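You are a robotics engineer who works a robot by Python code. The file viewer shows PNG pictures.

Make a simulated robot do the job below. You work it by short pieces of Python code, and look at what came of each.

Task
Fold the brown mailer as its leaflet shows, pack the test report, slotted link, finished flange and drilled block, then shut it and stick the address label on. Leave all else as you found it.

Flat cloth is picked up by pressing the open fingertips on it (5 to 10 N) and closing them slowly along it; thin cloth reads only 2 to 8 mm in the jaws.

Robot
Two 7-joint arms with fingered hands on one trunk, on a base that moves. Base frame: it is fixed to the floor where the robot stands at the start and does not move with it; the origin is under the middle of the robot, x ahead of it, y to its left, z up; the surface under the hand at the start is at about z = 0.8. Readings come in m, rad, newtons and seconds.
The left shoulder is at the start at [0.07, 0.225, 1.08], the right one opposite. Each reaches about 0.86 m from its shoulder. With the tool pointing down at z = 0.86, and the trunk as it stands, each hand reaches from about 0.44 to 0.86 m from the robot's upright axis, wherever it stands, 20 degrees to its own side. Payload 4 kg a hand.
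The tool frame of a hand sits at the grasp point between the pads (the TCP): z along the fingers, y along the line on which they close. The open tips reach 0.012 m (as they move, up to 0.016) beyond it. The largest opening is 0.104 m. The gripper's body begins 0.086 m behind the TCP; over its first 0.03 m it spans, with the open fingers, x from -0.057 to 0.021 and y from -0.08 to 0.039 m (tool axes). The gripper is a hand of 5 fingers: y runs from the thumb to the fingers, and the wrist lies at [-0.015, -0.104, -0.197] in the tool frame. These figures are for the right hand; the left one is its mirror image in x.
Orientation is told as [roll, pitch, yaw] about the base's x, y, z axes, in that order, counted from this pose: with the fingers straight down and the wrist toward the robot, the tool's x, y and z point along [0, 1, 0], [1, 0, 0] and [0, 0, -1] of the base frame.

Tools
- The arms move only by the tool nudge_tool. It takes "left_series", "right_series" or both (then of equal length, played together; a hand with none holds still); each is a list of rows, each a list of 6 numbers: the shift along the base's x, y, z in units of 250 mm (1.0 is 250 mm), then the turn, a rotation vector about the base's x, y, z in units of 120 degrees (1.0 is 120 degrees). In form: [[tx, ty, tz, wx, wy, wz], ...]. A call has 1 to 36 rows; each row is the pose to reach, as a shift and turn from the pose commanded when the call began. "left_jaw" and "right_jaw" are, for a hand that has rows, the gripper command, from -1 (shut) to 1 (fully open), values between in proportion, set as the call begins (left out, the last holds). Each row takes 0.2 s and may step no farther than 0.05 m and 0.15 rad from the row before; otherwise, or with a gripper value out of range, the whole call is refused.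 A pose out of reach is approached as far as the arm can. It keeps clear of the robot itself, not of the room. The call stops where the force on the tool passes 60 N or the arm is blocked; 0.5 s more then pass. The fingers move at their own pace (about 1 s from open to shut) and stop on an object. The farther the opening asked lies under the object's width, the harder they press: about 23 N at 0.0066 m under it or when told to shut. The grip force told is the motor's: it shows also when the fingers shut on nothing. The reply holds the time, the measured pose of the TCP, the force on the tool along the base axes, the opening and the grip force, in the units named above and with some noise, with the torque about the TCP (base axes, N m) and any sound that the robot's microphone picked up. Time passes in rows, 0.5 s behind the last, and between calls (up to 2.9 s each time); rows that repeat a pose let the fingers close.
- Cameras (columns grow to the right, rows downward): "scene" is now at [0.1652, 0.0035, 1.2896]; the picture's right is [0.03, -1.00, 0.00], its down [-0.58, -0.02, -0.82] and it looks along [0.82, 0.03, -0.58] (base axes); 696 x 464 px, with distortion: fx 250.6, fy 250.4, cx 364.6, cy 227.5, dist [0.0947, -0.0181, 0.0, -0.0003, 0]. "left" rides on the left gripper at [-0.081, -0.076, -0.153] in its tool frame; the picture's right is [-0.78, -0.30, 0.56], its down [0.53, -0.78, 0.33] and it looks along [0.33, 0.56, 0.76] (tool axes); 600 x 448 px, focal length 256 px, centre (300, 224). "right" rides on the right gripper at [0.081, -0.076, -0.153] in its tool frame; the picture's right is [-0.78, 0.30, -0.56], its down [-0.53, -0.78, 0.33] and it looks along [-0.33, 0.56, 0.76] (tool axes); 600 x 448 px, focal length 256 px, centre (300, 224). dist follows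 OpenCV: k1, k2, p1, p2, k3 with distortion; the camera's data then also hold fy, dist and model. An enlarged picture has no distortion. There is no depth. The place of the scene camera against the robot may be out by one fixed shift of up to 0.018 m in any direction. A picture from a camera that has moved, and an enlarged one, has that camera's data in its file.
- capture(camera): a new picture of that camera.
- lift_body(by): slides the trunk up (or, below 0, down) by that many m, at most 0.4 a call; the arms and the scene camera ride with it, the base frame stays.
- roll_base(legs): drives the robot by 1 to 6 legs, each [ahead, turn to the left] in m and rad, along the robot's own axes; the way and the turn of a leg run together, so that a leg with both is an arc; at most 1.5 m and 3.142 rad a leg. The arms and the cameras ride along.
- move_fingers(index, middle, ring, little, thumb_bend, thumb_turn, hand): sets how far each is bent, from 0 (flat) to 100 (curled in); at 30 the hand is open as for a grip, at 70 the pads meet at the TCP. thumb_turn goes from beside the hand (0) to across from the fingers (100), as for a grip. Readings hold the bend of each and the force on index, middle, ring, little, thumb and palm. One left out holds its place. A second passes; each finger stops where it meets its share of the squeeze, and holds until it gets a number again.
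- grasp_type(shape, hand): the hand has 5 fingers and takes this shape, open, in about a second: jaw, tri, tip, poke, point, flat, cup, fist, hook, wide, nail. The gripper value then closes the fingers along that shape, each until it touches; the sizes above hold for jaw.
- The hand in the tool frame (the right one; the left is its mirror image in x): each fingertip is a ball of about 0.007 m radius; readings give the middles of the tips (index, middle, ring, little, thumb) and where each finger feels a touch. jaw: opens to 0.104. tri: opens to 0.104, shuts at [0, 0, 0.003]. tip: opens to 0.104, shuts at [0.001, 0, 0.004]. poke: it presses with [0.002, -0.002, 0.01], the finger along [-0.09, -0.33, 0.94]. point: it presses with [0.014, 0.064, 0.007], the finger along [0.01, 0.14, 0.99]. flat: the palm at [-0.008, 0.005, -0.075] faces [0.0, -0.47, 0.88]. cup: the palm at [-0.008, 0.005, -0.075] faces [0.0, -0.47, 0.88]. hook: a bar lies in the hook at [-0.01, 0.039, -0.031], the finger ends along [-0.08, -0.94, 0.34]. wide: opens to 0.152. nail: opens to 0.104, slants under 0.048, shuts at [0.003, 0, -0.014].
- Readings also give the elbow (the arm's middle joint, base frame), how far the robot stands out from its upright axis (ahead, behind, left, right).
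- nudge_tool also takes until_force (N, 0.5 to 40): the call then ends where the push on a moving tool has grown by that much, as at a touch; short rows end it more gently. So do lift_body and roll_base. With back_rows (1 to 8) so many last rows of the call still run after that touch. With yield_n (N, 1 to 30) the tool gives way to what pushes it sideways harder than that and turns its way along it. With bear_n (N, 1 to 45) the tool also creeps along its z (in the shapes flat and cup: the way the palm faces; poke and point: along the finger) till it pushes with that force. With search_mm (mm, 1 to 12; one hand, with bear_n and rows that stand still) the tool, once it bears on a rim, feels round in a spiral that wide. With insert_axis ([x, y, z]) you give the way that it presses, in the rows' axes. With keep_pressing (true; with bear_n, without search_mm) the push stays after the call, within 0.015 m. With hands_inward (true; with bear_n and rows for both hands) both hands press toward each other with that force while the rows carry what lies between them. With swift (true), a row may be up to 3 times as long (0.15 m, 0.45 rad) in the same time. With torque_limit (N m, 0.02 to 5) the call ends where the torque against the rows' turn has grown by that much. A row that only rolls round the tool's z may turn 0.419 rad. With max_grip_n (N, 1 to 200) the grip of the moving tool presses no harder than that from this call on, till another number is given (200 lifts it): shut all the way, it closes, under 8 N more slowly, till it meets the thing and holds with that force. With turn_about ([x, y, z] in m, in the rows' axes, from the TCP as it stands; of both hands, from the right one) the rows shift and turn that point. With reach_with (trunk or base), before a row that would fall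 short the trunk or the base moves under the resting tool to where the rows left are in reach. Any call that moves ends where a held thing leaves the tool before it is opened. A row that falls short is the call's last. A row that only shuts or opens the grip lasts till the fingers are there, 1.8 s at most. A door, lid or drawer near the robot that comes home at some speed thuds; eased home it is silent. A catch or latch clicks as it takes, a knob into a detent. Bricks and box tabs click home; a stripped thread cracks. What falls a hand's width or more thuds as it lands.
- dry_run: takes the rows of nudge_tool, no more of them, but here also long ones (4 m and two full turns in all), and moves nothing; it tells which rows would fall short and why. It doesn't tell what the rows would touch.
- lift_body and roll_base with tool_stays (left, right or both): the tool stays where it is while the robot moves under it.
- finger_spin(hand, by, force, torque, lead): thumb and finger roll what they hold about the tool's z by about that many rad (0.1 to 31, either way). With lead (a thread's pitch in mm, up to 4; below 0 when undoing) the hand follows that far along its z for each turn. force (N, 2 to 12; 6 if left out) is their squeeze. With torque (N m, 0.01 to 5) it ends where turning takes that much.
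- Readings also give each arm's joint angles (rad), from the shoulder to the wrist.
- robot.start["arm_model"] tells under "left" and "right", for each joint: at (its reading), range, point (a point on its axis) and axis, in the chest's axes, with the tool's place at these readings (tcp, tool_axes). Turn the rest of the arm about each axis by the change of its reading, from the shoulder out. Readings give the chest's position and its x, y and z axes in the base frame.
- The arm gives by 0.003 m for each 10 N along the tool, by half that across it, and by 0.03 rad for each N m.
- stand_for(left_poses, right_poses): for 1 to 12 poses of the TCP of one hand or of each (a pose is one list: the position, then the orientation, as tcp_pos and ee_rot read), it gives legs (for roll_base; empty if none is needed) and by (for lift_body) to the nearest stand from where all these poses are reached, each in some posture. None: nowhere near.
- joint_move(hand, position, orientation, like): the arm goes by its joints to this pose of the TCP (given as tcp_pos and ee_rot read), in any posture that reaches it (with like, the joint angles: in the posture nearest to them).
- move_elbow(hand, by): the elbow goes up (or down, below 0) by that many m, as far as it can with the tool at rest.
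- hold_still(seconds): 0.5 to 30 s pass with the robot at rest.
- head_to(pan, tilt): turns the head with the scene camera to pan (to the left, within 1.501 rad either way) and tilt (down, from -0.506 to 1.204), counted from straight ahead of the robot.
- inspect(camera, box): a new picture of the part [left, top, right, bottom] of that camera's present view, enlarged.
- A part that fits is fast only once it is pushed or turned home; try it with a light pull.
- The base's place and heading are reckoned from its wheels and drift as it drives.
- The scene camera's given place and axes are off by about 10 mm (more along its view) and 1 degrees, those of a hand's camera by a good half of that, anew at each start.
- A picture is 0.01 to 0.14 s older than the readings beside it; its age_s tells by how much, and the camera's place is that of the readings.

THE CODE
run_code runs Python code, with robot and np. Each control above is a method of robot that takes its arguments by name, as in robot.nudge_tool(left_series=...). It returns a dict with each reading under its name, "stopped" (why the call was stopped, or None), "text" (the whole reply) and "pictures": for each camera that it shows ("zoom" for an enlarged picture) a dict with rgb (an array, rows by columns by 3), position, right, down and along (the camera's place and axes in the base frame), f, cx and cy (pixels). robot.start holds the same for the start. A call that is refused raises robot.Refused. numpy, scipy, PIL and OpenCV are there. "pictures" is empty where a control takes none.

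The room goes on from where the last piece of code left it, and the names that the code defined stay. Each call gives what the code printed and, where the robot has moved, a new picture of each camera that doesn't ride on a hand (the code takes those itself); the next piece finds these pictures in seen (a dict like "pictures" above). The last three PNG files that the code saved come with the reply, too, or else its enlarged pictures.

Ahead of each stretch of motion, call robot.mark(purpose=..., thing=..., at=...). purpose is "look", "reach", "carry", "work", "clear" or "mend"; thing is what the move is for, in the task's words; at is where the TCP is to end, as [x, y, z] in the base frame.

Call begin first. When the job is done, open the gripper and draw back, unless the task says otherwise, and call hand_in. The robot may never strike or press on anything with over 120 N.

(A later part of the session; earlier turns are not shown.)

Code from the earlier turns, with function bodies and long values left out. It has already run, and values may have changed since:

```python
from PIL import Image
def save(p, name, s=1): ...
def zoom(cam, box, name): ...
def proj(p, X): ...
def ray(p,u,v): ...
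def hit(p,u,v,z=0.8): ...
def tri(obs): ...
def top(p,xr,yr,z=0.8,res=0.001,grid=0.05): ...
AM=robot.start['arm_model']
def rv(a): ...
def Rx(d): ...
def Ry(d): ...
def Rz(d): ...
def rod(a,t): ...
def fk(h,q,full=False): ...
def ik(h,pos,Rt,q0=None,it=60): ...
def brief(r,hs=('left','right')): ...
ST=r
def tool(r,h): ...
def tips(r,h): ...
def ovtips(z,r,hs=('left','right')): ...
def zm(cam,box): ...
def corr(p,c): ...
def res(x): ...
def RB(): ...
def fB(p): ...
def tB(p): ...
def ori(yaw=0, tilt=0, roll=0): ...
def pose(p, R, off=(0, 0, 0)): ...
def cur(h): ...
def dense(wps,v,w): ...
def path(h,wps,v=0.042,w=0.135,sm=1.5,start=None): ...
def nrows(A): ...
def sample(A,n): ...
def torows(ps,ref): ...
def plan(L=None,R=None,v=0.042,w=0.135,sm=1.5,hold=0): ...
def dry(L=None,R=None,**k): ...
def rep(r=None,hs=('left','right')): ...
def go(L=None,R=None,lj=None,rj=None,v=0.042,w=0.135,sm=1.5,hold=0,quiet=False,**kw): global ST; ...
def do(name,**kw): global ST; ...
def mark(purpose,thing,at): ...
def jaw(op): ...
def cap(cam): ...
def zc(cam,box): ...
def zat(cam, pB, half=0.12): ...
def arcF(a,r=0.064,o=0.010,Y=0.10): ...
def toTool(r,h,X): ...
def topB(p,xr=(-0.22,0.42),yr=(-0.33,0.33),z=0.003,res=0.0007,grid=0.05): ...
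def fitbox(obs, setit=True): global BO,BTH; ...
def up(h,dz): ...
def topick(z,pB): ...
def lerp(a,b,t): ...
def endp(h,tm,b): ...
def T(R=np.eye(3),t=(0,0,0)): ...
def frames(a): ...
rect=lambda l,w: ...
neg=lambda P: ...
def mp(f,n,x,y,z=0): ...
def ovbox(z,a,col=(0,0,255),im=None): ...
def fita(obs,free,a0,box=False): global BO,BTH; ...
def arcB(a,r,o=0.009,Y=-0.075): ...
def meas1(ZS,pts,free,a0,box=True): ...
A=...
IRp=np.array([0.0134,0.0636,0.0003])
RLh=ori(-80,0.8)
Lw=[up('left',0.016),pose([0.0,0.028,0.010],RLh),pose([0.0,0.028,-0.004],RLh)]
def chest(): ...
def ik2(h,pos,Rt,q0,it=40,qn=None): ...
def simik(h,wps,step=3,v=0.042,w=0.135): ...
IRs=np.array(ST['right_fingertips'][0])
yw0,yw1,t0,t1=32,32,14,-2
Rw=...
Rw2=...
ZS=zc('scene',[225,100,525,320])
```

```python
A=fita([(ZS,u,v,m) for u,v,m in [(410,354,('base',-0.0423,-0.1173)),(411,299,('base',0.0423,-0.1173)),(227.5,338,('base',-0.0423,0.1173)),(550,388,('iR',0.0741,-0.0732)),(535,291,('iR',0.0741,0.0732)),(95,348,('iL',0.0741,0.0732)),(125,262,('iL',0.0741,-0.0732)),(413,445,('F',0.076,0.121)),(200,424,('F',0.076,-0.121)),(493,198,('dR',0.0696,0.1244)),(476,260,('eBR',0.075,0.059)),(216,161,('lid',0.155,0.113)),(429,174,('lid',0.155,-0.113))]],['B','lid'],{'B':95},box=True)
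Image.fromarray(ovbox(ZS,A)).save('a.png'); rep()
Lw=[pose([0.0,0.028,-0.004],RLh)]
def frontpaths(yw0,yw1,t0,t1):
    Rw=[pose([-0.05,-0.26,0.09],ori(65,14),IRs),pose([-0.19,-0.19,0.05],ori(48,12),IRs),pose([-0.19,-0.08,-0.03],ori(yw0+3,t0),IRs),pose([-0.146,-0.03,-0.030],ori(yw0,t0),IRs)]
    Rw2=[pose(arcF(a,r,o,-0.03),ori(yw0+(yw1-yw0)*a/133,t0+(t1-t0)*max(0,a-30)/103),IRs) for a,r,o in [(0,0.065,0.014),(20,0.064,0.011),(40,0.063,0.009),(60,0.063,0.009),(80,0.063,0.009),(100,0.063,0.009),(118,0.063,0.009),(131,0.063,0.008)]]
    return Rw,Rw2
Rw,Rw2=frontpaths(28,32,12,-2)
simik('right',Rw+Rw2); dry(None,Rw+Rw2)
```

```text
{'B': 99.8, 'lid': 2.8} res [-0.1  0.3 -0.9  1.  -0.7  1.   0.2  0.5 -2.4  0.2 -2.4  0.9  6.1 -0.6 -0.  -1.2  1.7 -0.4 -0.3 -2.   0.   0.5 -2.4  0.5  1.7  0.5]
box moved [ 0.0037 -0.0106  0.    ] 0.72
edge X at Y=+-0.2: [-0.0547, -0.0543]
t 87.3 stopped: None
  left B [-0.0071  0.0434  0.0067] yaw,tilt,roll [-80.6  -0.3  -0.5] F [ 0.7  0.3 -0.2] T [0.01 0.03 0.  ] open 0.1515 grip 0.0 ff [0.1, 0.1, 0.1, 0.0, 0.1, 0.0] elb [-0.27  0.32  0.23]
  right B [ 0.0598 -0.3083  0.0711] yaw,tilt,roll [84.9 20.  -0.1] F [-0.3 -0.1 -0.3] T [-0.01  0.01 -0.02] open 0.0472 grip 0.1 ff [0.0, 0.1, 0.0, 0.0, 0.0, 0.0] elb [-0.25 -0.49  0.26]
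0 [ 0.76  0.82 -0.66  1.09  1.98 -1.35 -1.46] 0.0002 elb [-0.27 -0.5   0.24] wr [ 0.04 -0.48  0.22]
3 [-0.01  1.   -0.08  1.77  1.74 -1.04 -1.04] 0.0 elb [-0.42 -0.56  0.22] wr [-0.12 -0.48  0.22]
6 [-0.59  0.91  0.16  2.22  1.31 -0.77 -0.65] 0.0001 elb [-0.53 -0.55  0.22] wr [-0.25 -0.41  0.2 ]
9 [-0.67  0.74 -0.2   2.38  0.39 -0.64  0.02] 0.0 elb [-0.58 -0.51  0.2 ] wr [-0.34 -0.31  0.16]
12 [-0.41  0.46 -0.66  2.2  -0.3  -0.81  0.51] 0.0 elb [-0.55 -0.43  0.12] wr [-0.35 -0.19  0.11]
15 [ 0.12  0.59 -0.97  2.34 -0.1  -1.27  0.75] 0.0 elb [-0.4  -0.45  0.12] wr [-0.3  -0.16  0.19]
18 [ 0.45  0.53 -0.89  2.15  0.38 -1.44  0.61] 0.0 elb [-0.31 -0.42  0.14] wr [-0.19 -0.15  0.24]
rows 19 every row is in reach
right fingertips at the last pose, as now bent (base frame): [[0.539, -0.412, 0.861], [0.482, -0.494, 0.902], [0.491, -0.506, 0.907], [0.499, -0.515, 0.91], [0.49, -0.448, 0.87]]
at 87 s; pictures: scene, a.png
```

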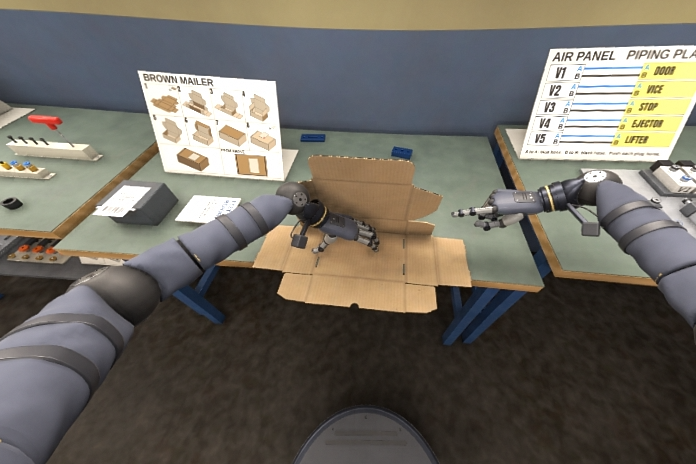

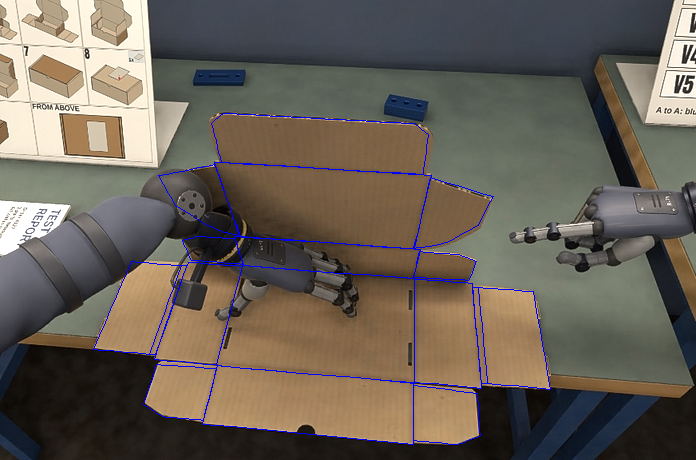

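```python
Lw=[pose([-0.003,0.026,0.004],RLh),pose([-0.003,0.026,-0.004],RLh)]
mark('reach','brown mailer',Rw[-1][0])
go(Lw,Rw)
do('nudge_tool',left_series=[[0]*6]*3,bear_n=22,keep_pressing=True); rep(hs=['left'])
print(tB(tips(ST,'right')).round(4))
mark('work','brown mailer',Rw2[-1][0])
go(None,Rw2,v=0.012,w=0.07,hold=2,sm=1.0); rep(hs=['left'])
print(tB(tips(ST,'right')).round(4),ST['right_joint angles'])
ZS=zc('scene',[225,120,525,320]); Image.fromarray(ovbox(ZS,{**A,'F':131})).save('a.png')
RC=cap('right'); LC=cap('left')
Image.fromarray(np.hstack([LC['rgb'],RC['rgb']])).save('b.png')
```

```text
t 92.4 stopped: None
  left B [-0.0038  0.0268 -0.0045] yaw,tilt,roll [-80.6   0.7  -0.2] F [0.2 0.4 1.8] T [-0.04 -0.03 -0.04] open 0.1519 grip 0.0 ff [0.0, 0.7, 0.0, 0.0, 0.5, 0.0] elb [-0.26  0.31  0.22]
  right B [-0.2161 -0.0818 -0.0619] yaw,tilt,roll [28.  12.3 -0.2] F [-0.5  0.8  0.3] T [-0.01 -0.02 -0.01] open 0.0472 grip 0.1 ff [0.1, 0.0, 0.0, 0.1, 0.0, 0.0] elb [-0.48 -0.44  0.11]
   left_touch : [None, [0.0098, 0.0872, -0.0058], None, None, [-0.0001, -0.0834, -0.0075]]
   left joints allow a turn about the tool's z of : [1.222, -2.793]
   right joints allow a turn about the tool's z of : [1.222, -5.236]
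t 93.5 stopped: None
  left B [-0.0039  0.0259 -0.0052] yaw,tilt,roll [-80.6   1.1   0.4] F [-1.4  3.5 19.6] T [-0.01 -0.09 -0.02] open 0.1513 grip 0.1 ff [0.4, 9.3, 0.0, 0.1, 9.9, 0.0] elb [-0.26  0.3   0.22]
   left_mean force : [-0.91, 1.57, 13.97]
   left_still pressing with : 22
   left_touch : [[-0.0058, 0.0832, -0.0077], [0.0086, 0.0889, -0.0084], None, None, [0.0002, -0.0841, -0.0105]]
   right_mean force : [-0.01, -0.06, 0.06]
   left joints allow a turn about the tool's z of : [1.047, -2.967]
[[-0.1474 -0.03   -0.0229]
 [-0.2296 -0.099  -0.0072]
 [-0.2256 -0.1126 -0.0037]
 [-0.2215 -0.1245  0.    ]
 [-0.2042 -0.0525 -0.0295]]
t 97.6 stopped: None
  right B [-0.1148 -0.0865  0.0482] yaw,tilt,roll [32.  -0.3  0.5] F [-0.4 -2.3  5.4] T [ 0.37 -0.43 -0.18] open 0.0462 grip 3.1 ff [5.7, 0.0, 0.0, 0.0, 0.1, 0.1] elb [-0.33 -0.41  0.13]
   left_mean force : [-2.2, 1.62, 21.48]
   left_still pressing with : 22
   left_touch : [None, [0.0094, 0.0882, -0.0078], None, None, [0.0005, -0.0847, -0.0109]]
   right_mean force : [-0.61, 0.88, 4.93]
   right_touch : [[0.0105, 0.098, -0.0174], None, None, None, None]
   right joints allow a turn about the tool's z of : [1.222, -3.84]
t 97.6 stopped: None
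  left B [-0.0032  0.0246 -0.0058] yaw,tilt,roll [-80.5   1.4   0.3] F [-1.7  2.7 21.7] T [-0.1  -0.1   0.02] open 0.1514 grip 0.0 ff [0.0, 11.2, 0.0, 0.0, 10.3, 0.1] elb [-0.26  0.3   0.23]
   left_mean force : [-2.2, 1.62, 21.48]
   left_still pressing with : 22
   left_touch : [None, [0.0094, 0.0882, -0.0078], None, None, [0.0005, -0.0847, -0.0109]]
   right_mean force : [-0.61, 0.88, 4.93]
   right_touch : [[0.0105, 0.098, -0.0174], None, None, None, None]
   right joints allow a turn about the tool's z of : [1.222, -3.84]
[[-0.0435 -0.0277  0.0658]
 [-0.1146 -0.0999  0.1059]
 [-0.1089 -0.1129  0.1097]
 [-0.1032 -0.124   0.1136]
 [-0.0976 -0.0546  0.075 ]] [0.346, 0.454, -0.749, 2.161, 0.332, -1.463, 0.48]
at 98 s; pictures: scene, a.png, b.png
```

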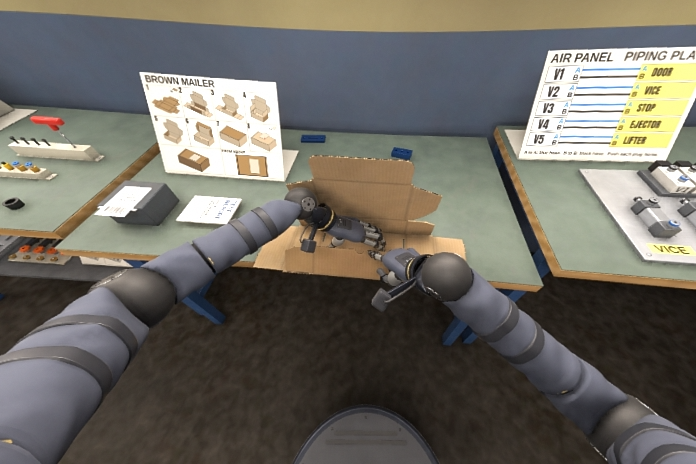

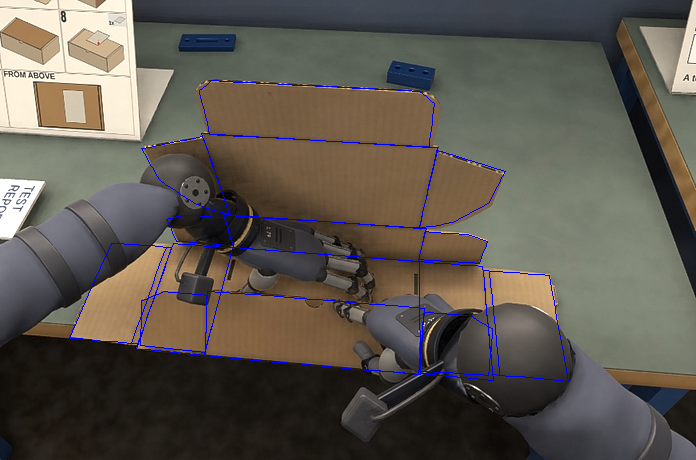

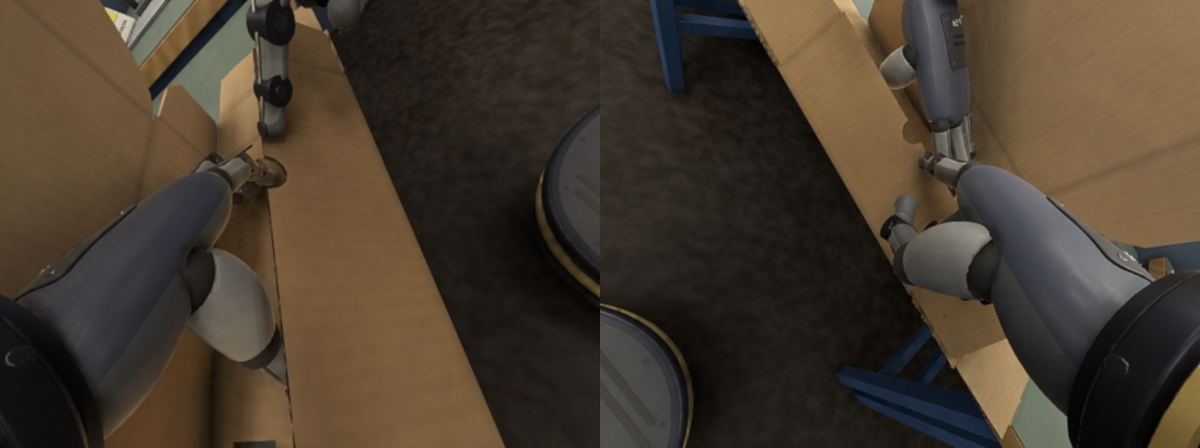

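```python
Rw=[pose(arcF(a,0.063,o,-0.03),ori(32,tl),IRs) for a,o,tl in [(112,0.01,0),(95,0.012,0),(80,0.016,0)]]
Rw+=[pose([-0.115,-0.11,0.05],ori(55,0),IRs),pose([-0.105,-0.18,0.026],ori(78,-3),IRs)]
mark('reach','brown mailer',Rw[-1][0])
go(None,Rw,v=0.03)
RLh=ori(-78,0.8)
Lw=[up('left',0.014),pose([-0.006,0.09,0.009],RLh),pose([-0.006,0.09,-0.0045],RLh)]
mark('reach','brown mailer',Lw[-1][0])
go(Lw,None)
do('nudge_tool',left_series=[[0]*6]*3,bear_n=16,keep_pressing=True); rep()
ZS=zc('scene',[225,120,525,320]); save(ZS,'a.png')
RC=cap('right'); LC=cap('left')
Image.fromarray(np.hstack([LC['rgb'],RC['rgb']])).save('b.png')
```

```text
t 101.0 stopped: None
  right B [-0.1116 -0.2681  0.0089] yaw,tilt,roll [77.8 -4.6 -0.2] F [ 0.3 -0.3  0.5] T [ 0.02 -0.01  0.02] open 0.0471 grip 0.0 ff [0.0, 0.0, 0.0, 0.1, 0.0, 0.0] elb [-0.35 -0.55  0.24]
   left_still pressing with : 22
   left_touch : [None, [0.0081, 0.087, -0.0054], None, None, [-0.0002, -0.0848, -0.0109]]
   right joints allow a turn about the tool's z of : [2.793, -2.967]
t 102.2 stopped: None
  left B [-0.0041  0.0846 -0.0052] yaw,tilt,roll [-78.4   0.9   0.3] F [-0.1 -6.4 18.7] T [ 0.09 -0.09 -0.06] open 0.1504 grip 0.0 ff [0.0, 8.9, 0.0, 0.0, 9.7, 0.0] elb [-0.28  0.34  0.23]
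   left_touch : [None, [0.0092, 0.0864, -0.006], None, None, [-0.0001, -0.0823, -0.0097]]
   left joints allow a turn about the tool's z of : [1.222, -2.793]
t 103.3 stopped: None
  left B [-0.0049  0.0864 -0.0068] yaw,tilt,roll [-78.3   1.1   0.2] F [-2.2 -2.6 15.7] T [-0.37 -0.24 -0.06] open 0.1511 grip 0.0 ff [0.0, 10.2, 0.0, 0.0, 5.4, 0.1] elb [-0.29  0.34  0.23]
  right B [-0.1119 -0.2694  0.0077] yaw,tilt,roll [77.8 -4.6 -0.2] F [-1.1  0.1  0. ] T [-0.03 -0.04  0.01] open 0.0471 grip 0.0 ff [0.1, 0.0, 0.0, 0.0, 0.0, 0.0] elb [-0.36 -0.55  0.24]
   left_mean force : [0.55, -4.37, 16.07]
   left_still pressing with : 16
   left_touch : [None, [0.0092, 0.0889, -0.0069], None, None, [0.0013, -0.0846, -0.0114]]
   right_mean force : [0.03, 0.23, 0.05]
   left joints allow a turn about the tool's z of : [1.222, -2.793]
at 103 s; pictures: scene, a.png, b.png
```

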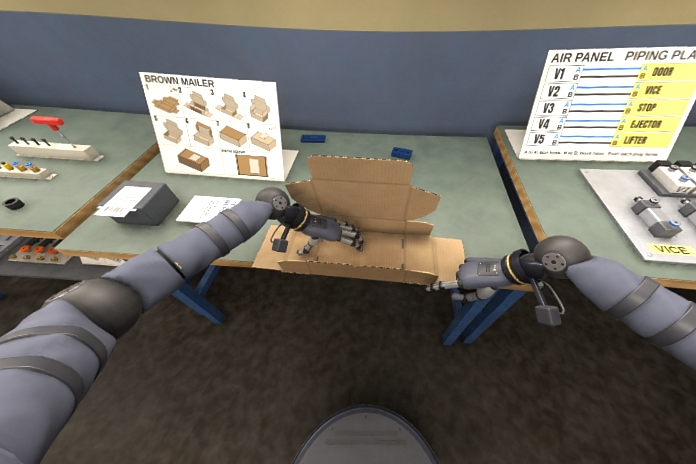

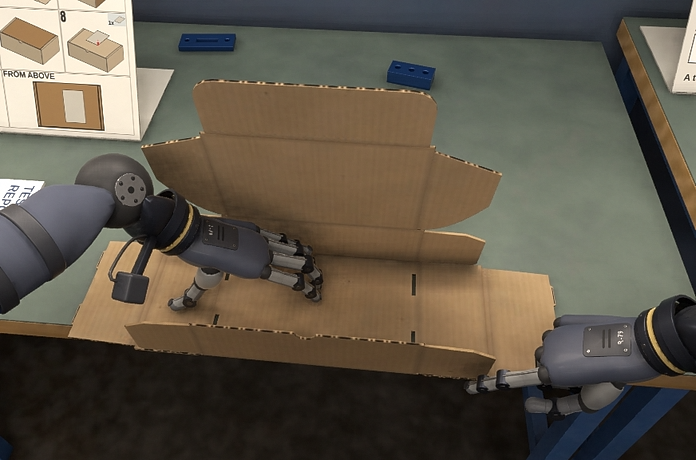

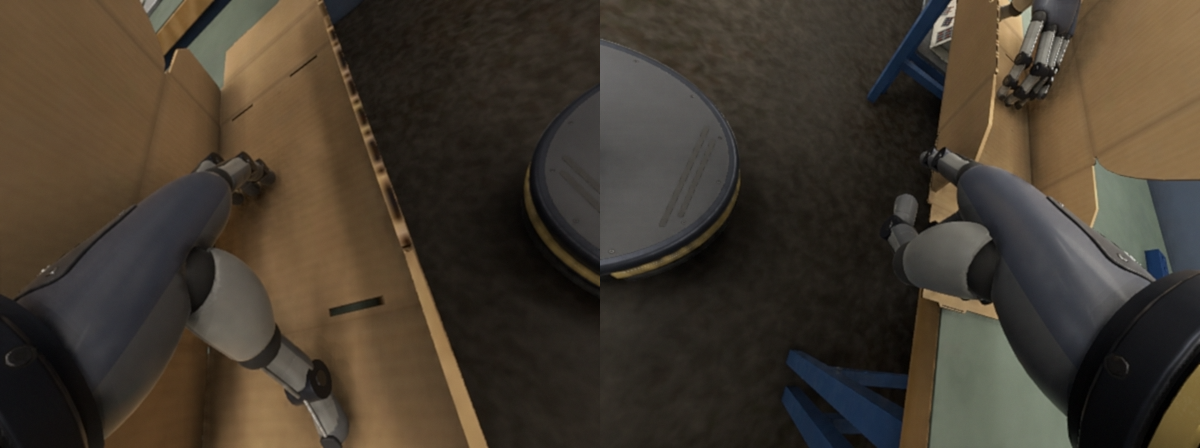

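```python
Za=zc('scene',[380,175,496,305]); Zb=zc('scene',[245,165,381,290])
Zl=zc('left',[150,0,430,340]); Zr=zc('right',[300,0,600,330])
A1={**A,'F':88}
Image.fromarray(ovtips({**Za,'rgb':ovbox(Za,A1)},ST)).save('a.png')
Image.fromarray(ovtips({**Zb,'rgb':ovbox(Zb,A1)},ST)).save('b.png')
Image.fromarray(np.hstack([ovtips({**Zl,'rgb':ovbox(Zl,A1)},ST),ovtips({**Zr,'rgb':ovbox(Zr,A1)},ST)])).save('c.png')
```

```text
at 103 s; pictures: a.png, b.png, c.png
```

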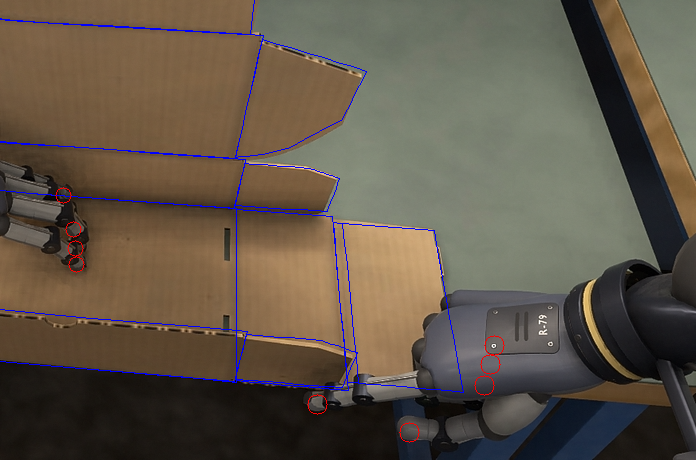

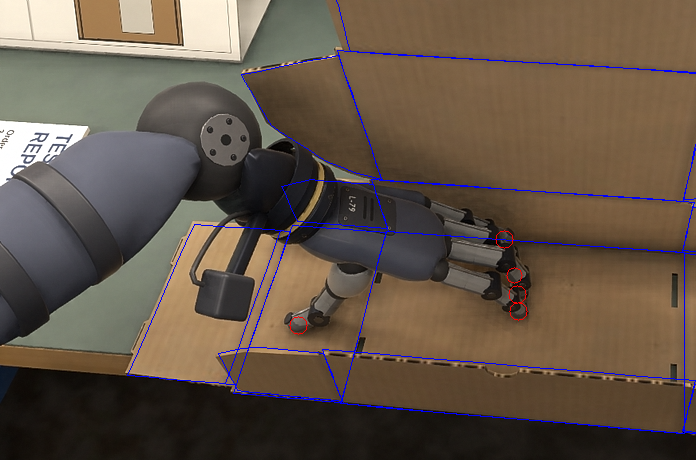

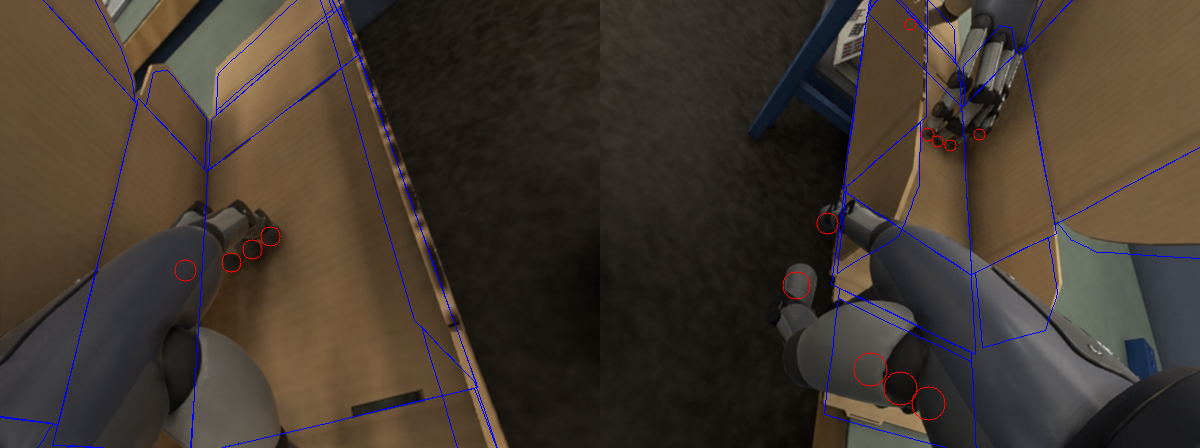

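```python
A=A1
def arcE(b,front=True,s=-1,r=0.055,o=0.009,z=0.026,x0=None):
    b=np.radians(b); sx=1 if front else -1; x0=(-0.082 if front else 0.078) if x0 is None else x0
    return [x0+sx*(r*np.sin(b)-o*np.cos(b)), s*(0.121+r*np.cos(b)+o*np.sin(b)), z]
Rw=[pose(arcE(b),ori(yw,-8),IRs) for b,yw in [(0,78),(25,78),(50,80),(75,82),(100,85),(120,88),(140,90)]]
Rw3=[pose([-0.01,-0.14,0.028],ori(85,-8),IRs),pose([0.02,-0.215,0.03],ori(80,-8),IRs),pose([0.10,-0.22,0.03],ori(80,-8),IRs),pose([0.098,-0.178,0.026],ori(82,-8),IRs)]
dry(None,Rw+Rw3)
mark('work','brown mailer',Rw[-1][0])
go(None,Rw,v=0.014,hold=2,sm=1.0); print(tB(tips(ST,'right')).round(4))
Za=zc('scene',[360,175,496,305]); Image.fromarray(ovtips({**Za,'rgb':ovbox(Za,{**A,'eFR':138})},ST)).save('a.png')
RC=cap('right'); LC=cap('left')
Image.fromarray(np.hstack([LC['rgb'],RC['rgb']])).save('b.png')
```

```text
rows 12 every row is in reach
right fingertips at the last pose, as now bent (base frame): [[0.708, -0.525, 0.829], [0.734, -0.616, 0.881], [0.749, -0.617, 0.886], [0.761, -0.617, 0.889], [0.704, -0.585, 0.845]]
t 106.8 stopped: None
  right B [-0.0261 -0.1768  0.0216] yaw,tilt,roll [89.7 -7.8 -0.2] F [ 1.9 -1.6  0.6] T [ 0.13  0.09 -0.12] open 0.0521 grip 0.8 ff [2.8, 0.0, 0.0, 0.0, 0.1, 0.0] elb [-0.25 -0.45  0.21]
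   left_mean force : [-0.23, -3.57, 15.22]
   left_still pressing with : 16
   left_touch : [None, [0.0088, 0.0876, -0.0062], None, None, [-0.0002, -0.0849, -0.0106]]
   right_mean force : [1.71, -0.85, 0.84]
   right_touch : [[0.0214, 0.1042, -0.027], None, None, None, None]
   right joints allow a turn about the tool's z of : [2.618, -2.443]
[[-0.0432 -0.0759  0.0347]
 [-0.0153 -0.1761  0.0799]
 [-0.0013 -0.1777  0.0841]
 [ 0.0111 -0.1783  0.0882]
 [-0.0443 -0.1421  0.0438]]
at 107 s; pictures: scene, a.png, b.png
```

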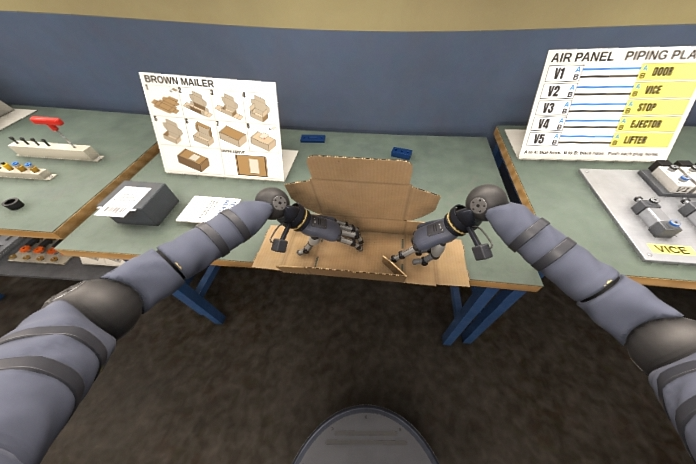

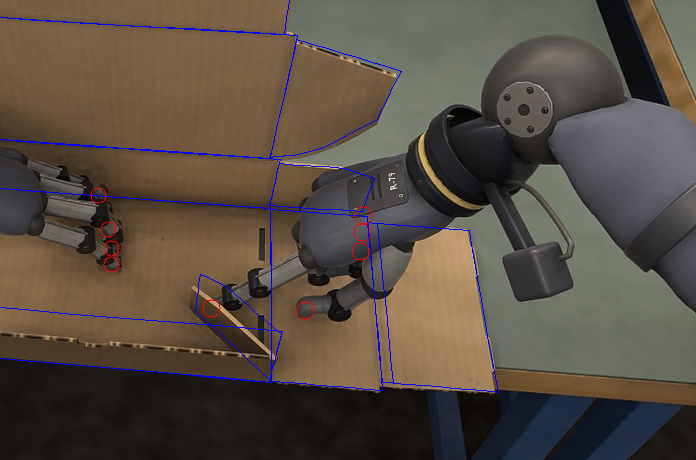

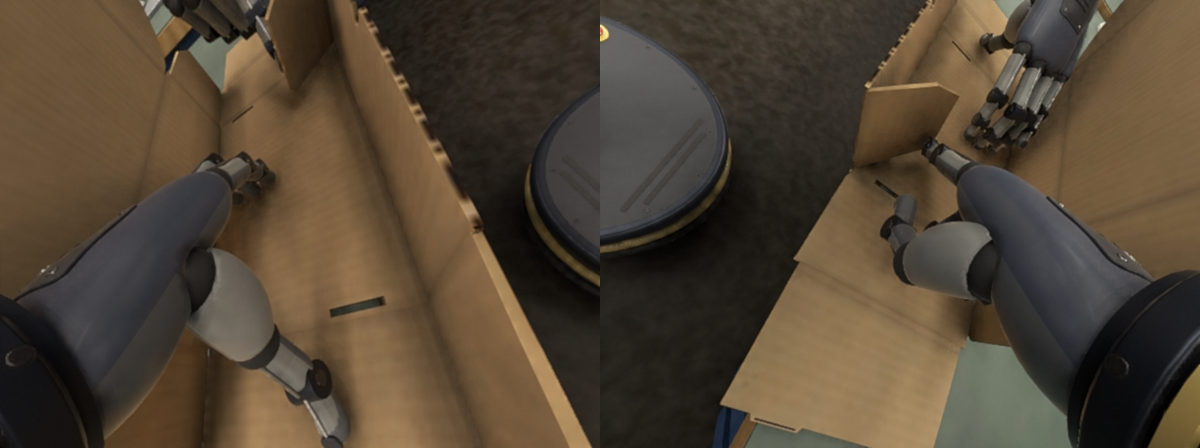

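```python
Rw3=[pose([-0.025,-0.125,0.028],ori(87,-8),IRs),pose([0.0,-0.17,0.03],ori(85,-8),IRs),pose([0.045,-0.222,0.03],ori(80,-8),IRs),pose([0.10,-0.222,0.03],ori(80,-8),IRs),pose([0.098,-0.18,0.028],ori(82,-8),IRs)]
mark('reach','brown mailer',Rw3[-1][0])
go(None,Rw3,v=0.03,sm=1.0); print(tB(tips(ST,'right')).round(4))
Za=zc('scene',[360,175,496,305]); Image.fromarray(ovtips({**Za,'rgb':ovbox(Za,{**A,'eFR':95})},ST)).save('a.png')
RC=cap('right'); LC=cap('left')
Image.fromarray(np.hstack([LC['rgb'],RC['rgb']])).save('b.png')
```

```text
t 109.8 stopped: None
  right B [ 0.0958 -0.2699  0.0251] yaw,tilt,roll [82.3 -8.   0.1] F [ 0.3 -0.2  0.3] T [-0.05 -0.01  0.  ] open 0.049 grip 0.0 ff [0.0, 0.1, 0.1, 0.1, 0.1, 0.1] elb [-0.2  -0.41  0.25]
   left_still pressing with : 16
   left_touch : [None, [0.0088, 0.0867, -0.0064], None, None, [-0.0004, -0.0849, -0.0112]]
   right joints allow a turn about the tool's z of : [3.316, -0.524]
[[ 0.0977 -0.1732  0.0334]
 [ 0.1069 -0.2705  0.0833]
 [ 0.1205 -0.2739  0.0875]
 [ 0.1328 -0.2761  0.0916]
 [ 0.0824 -0.2331  0.0473]]
at 110 s; pictures: scene, a.png, b.png
```

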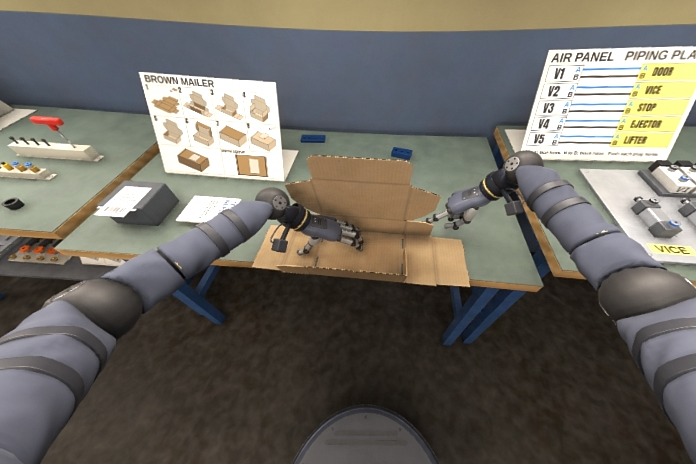

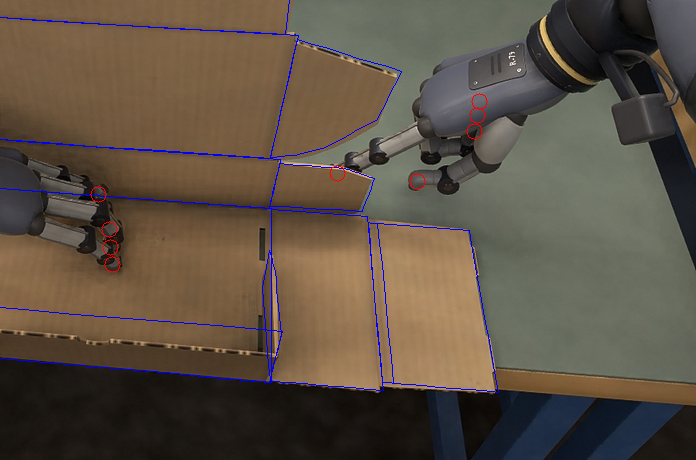

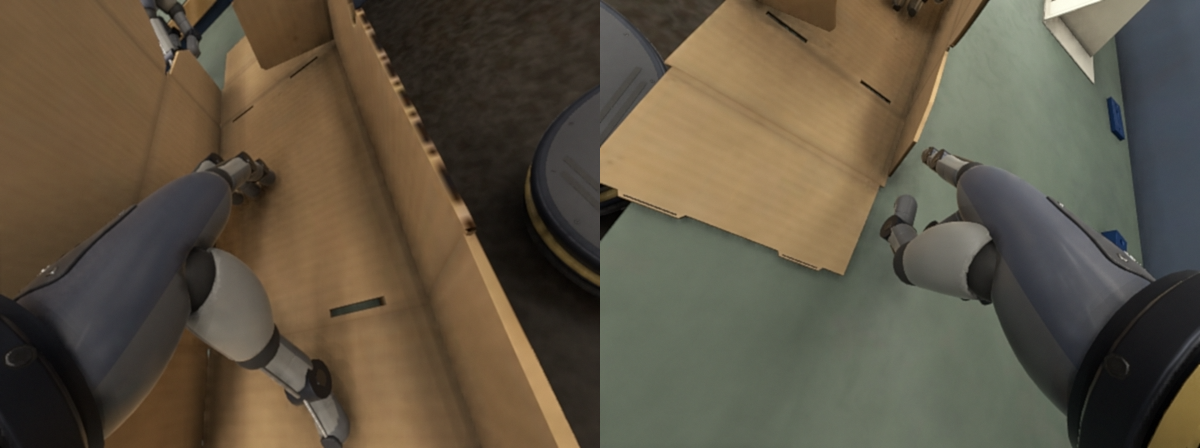

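```python
IRs=np.array([0.0115,0.095,-0.0215]); print(ST['right_fingertips'][0])
Rw=[pose(arcE(b,False,z=0.021),ori(yw,-10),IRs) for b,yw in [(0,82),(25,82),(50,84),(75,86),(100,87),(120,86),(140,84)]]
mark('work','brown mailer',Rw[-1][0])
go(None,Rw,v=0.014,hold=2,sm=1.0); print(tB(tips(ST,'right')).round(4))
Za=zc('scene',[360,175,496,305]); Image.fromarray(ovtips({**Za,'rgb':ovbox(Za,{**A,'eFR':93,'F':76,'eBR':138})},ST)).save('a.png')
RC=cap('right'); LC=cap('left')
Image.fromarray(np.hstack([LC['rgb'],RC['rgb']])).save('b.png')
```

```text
[0.011, 0.094, -0.0215]
t 113.3 stopped: None
  right B [ 0.0342 -0.183   0.0156] yaw,tilt,roll [ 84.9 -10.1   0.3] F [-3.2 -3.6 -0.1] T [0.14 0.21 0.44] open 0.0462 grip 4.9 ff [5.8, 0.0, 0.0, 0.1, 0.0, 4.1] elb [-0.22 -0.41  0.22]
   left_mean force : [0.01, 3.83, 14.69]
   left_still pressing with : 16
   left_touch : [None, [0.0118, 0.0862, -0.0068], None, None, [-0.0009, -0.0849, -0.0101]]
   right_mean force : [-1.98, -5.6, -0.02]
   right_touch : [[0.0066, 0.0994, -0.0169], None, None, None, None]
   right joints allow a turn about the tool's z of : [2.967, -1.222]
[[ 0.0311 -0.089   0.0183]
 [ 0.0457 -0.1809  0.0737]
 [ 0.0596 -0.1836  0.0779]
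 [ 0.0719 -0.185   0.0819]
 [ 0.0193 -0.146   0.0366]]
at 113 s; pictures: scene, a.png, b.png
```

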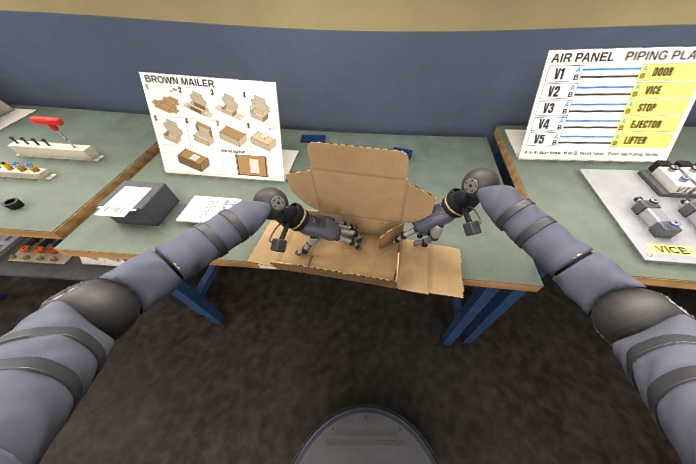

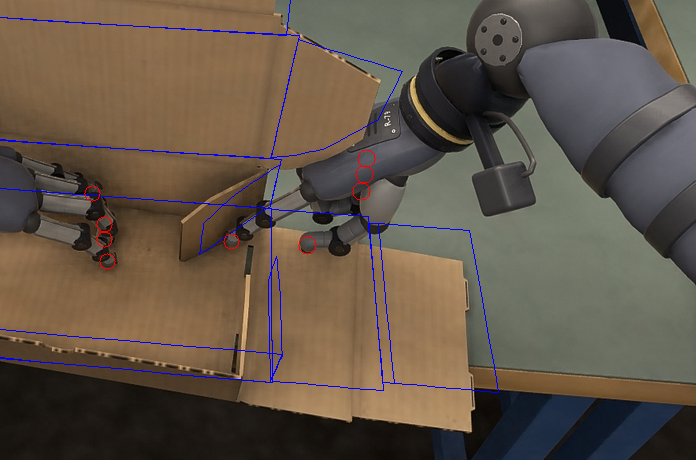

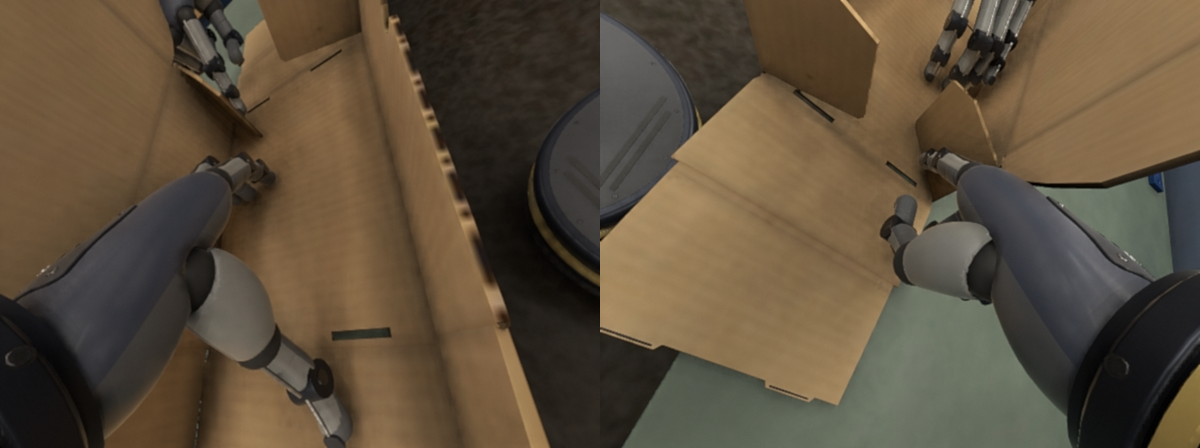

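```python
Rw=[pose([0.02,-0.14,0.024],ori(82,-10),IRs),pose([-0.02,-0.22,0.04],ori(75,-5),IRs),pose([-0.09,-0.25,0.05],ori(60,0),IRs)]
mark('clear','brown mailer',Rw[-1][0])
go(None,Rw,v=0.025,sm=1.0); rep(hs=['left'])
ZS=zc('scene',[235,120,505,320]); save(ZS,'a.png')
Za=zc('scene',[350,185,486,305]); save(Za,'b.png')
RC=cap('right'); LC=cap('left')
Image.fromarray(np.hstack([LC['rgb'],RC['rgb']])).save('c.png')
```

```text
t 114.3 stopped: stopped in row 3 (right hand): the held thing left the tool; the commanded pose is now the measured one
  right B [ 0.0291 -0.199   0.0182] yaw,tilt,roll [ 83.7 -10.1  -0.3] F [ 0.4 -0.3 -0.1] T [ 0.03 -0.01  0.07] open 0.0475 grip 0.3 ff [0.5, 0.1, 0.0, 0.0, 0.1, 0.1] elb [-0.23 -0.43  0.22]
   left_still pressing with : 16
   left_touch : [[-0.0059, 0.0829, -0.0081], [0.0096, 0.0899, -0.0081], None, None, [0.0002, -0.0852, -0.0105]]
   right_touch : [[0.0093, 0.1015, -0.0185], None, None, None, None]
   right joints allow a turn about the tool's z of : [2.967, -1.396]
   stopped in row 3 (right hand) : the held thing left the tool; the commanded pose is now the measured one
t 114.3 stopped: stopped in row 3 (right hand): the held thing left the tool; the commanded pose is now the measured one
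  left B [-0.0042  0.0894 -0.0067] yaw,tilt,roll [-77.2   1.    0.1] F [ 0.7  0.7 14.2] T [-0.32 -0.12  0.51] open 0.1513 grip 0.1 ff [0.9, 8.1, 0.0, 0.1, 5.3, 0.1] elb [-0.28  0.34  0.23]
   left_still pressing with : 16
   left_touch : [[-0.0059, 0.0829, -0.0081], [0.0096, 0.0899, -0.0081], None, None, [0.0002, -0.0852, -0.0105]]
   right_touch : [[0.0093, 0.1015, -0.0185], None, None, None, None]
   right joints allow a turn about the tool's z of : [2.967, -1.396]
   stopped in row 3 (right hand) : the held thing left the tool; the commanded pose is now the measured one
at 115 s; pictures: scene, a.png, b.png, c.png
```

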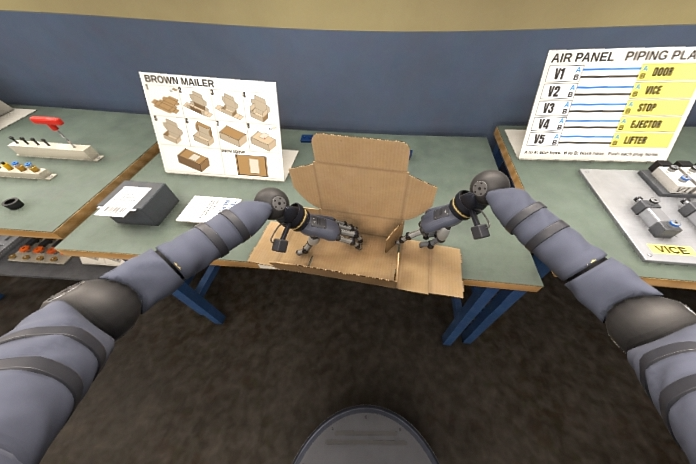

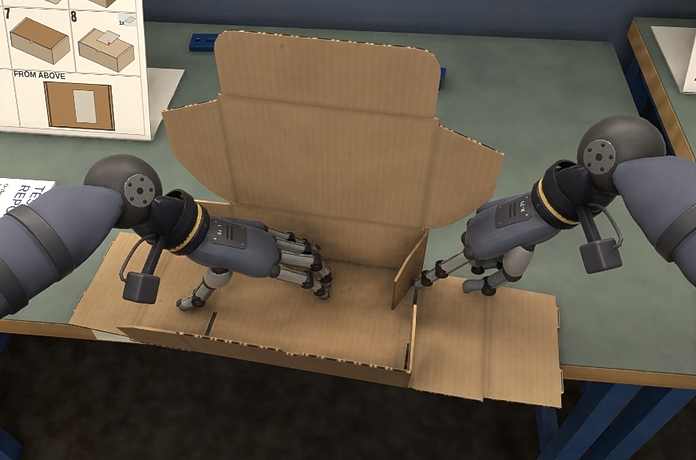

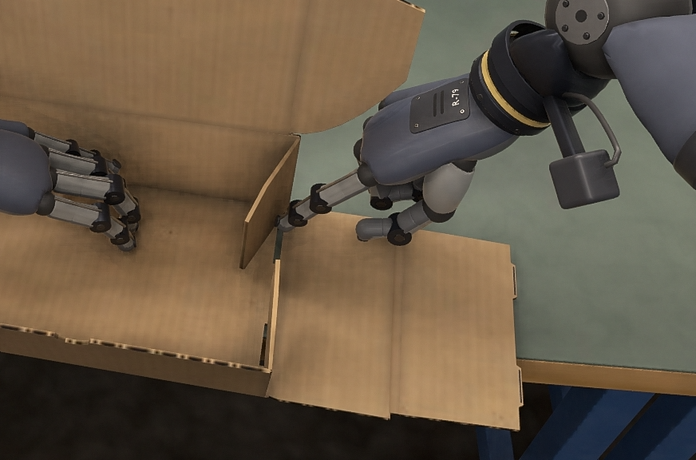

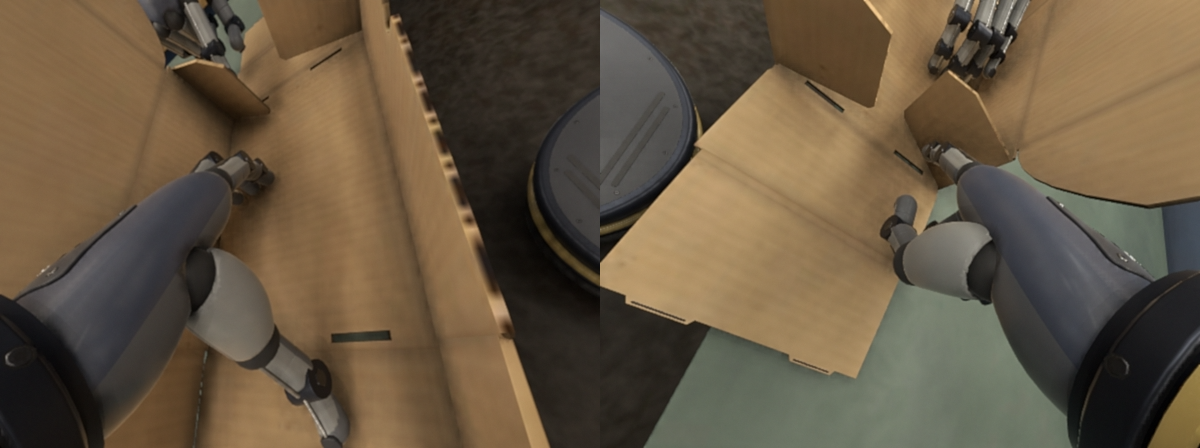

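```python
A=fita([(ZS,u,v,m) for u,v,m in [(210.5,324,('base',-0.0423,0.1173)),(563,406,('iR',0.0741,-0.0732)),(555,295,('iR',0.0741,0.0732)),(70,323,('iL',0.0741,0.0732)),(119,232,('iL',0.0741,-0.0732)),(411,372,('F',0.076,0.121)),(504,154,('dR',0.0696,0.1244)),(163,110,('dL',0.0696,-0.1244)),(218,93,('lid',0.155,0.113)),(439,118,('lid',0.155,-0.113)),(119,327,('eFL',0.075,0.059))]]
+[(Za,u,v,m) for u,v,m in [(519,429,('iR',0.0741,-0.0732)),(510,245,('iR',0.0741,0.0732)),(389,418,('sR',0.08,-0.08)),(270,370,('F',0.076,0.121)),(243,267,('eBR',0.076,0.006)),(246,221,('eBR',0.075,0.059)),(297,136,('eBR',0,0.0715)),(277,260,('eFR',0.075,-0.059))]]
+[(RC,u,v,m) for u,v,m in [(256,378,('iR',0.0741,0.0732)),(225,97,('base',-0.0423,-0.1173)),(307,162,('base',0.0423,-0.1173)),(274,106,('eFR',0.076,-0.006)),(291,34,('eFR',0.075,-0.059))]]
+[(LC,361,336,('base',-0.0423,0.1173)),(LC,326,59,('base',-0.0423,-0.1173))],['B','F','lid','eFR','eBR','dR'],{**A,'B':80,'F':76,'eFR':93,'eBR':115},box=True)
Image.fromarray(ovbox(ZS,A)).save('a.png');Image.fromarray(ovtips({**Za,'rgb':ovbox(Za,A)},ST)).save('b.png');Image.fromarray(np.hstack([ovbox(LC,A),ovbox(RC,A)])).save('c.png')
rep(); print(tB(tips(ST,'left')).round(3),tB(tips(ST,'right')).round(3))
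```

```text
{'B': 85.6, 'lid': 2.0, 'F': 74.2, 'eFR': 95.4, 'eBR': 111.1, 'dR': 5.8} res [-0.7  1.  -2.1  1.8 -0.8  1.6 -3.1  2.  -0.3  1.7 -0.2  1.6  0.2  0.  -3.4  0.1 -1.  -0.8 -0.4 -1.6 -5.3  1.  -0.1  1.4 -2.1  1.5  0.3  0.3  0.8  4.  -1.6  1.2  2.1 -2.4  1.5  3.7 -4.   2.  -0.4
  5.2 -0.9  5.9  1.3  5.8  0.7  2.9  0.1  3.5 -2.3  2.8  0.2  5.3]
box moved [-0.0089  0.0166  0.    ] -4.97
edge X at Y=+-0.2: [-0.0634, -0.0282]
t 114.3 stopped: stopped in row 3 (right hand): the held thing left the tool; the commanded pose is now the measured one
  left B [-0.0016  0.073  -0.0067] yaw,tilt,roll [-72.2   1.    0.1] F [ 0.7  0.7 14.2] T [-0.31 -0.15  0.51] open 0.1513 grip 0.1 ff [0.9, 8.1, 0.0, 0.1, 5.3, 0.1] elb [-0.3   0.3   0.23]
  right B [ 0.0565 -0.2114  0.0182] yaw,tilt,roll [ 88.7 -10.1  -0.3] F [ 0.4 -0.2 -0.1] T [ 0.03 -0.    0.07] open 0.0475 grip 0.3 ff [0.5, 0.1, 0.0, 0.0, 0.1, 0.1] elb [-0.18 -0.46  0.22]
   left_still pressing with : 16
   left_touch : [[-0.0059, 0.0829, -0.0081], [0.0096, 0.0899, -0.0081], None, None, [0.0002, -0.0852, -0.0105]]
   right_touch : [[0.0093, 0.1015, -0.0185], None, None, None, None]
   right joints allow a turn about the tool's z of : [2.967, -1.396]
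   stopped in row 3 (right hand) : the held thing left the tool; the commanded pose is now the measured one
[[ 0.019 -0.007  0.008]
 [ 0.034 -0.005  0.01 ]
 [ 0.051  0.002  0.012]
 [ 0.066  0.014  0.032]
 [-0.028  0.154  0.009]] [[ 0.046 -0.116  0.022]
 [ 0.067 -0.209  0.076]
 [ 0.081 -0.21   0.081]
 [ 0.094 -0.211  0.085]
 [ 0.039 -0.176  0.039]]
at 115 s; pictures: a.png, b.png, c.png
```

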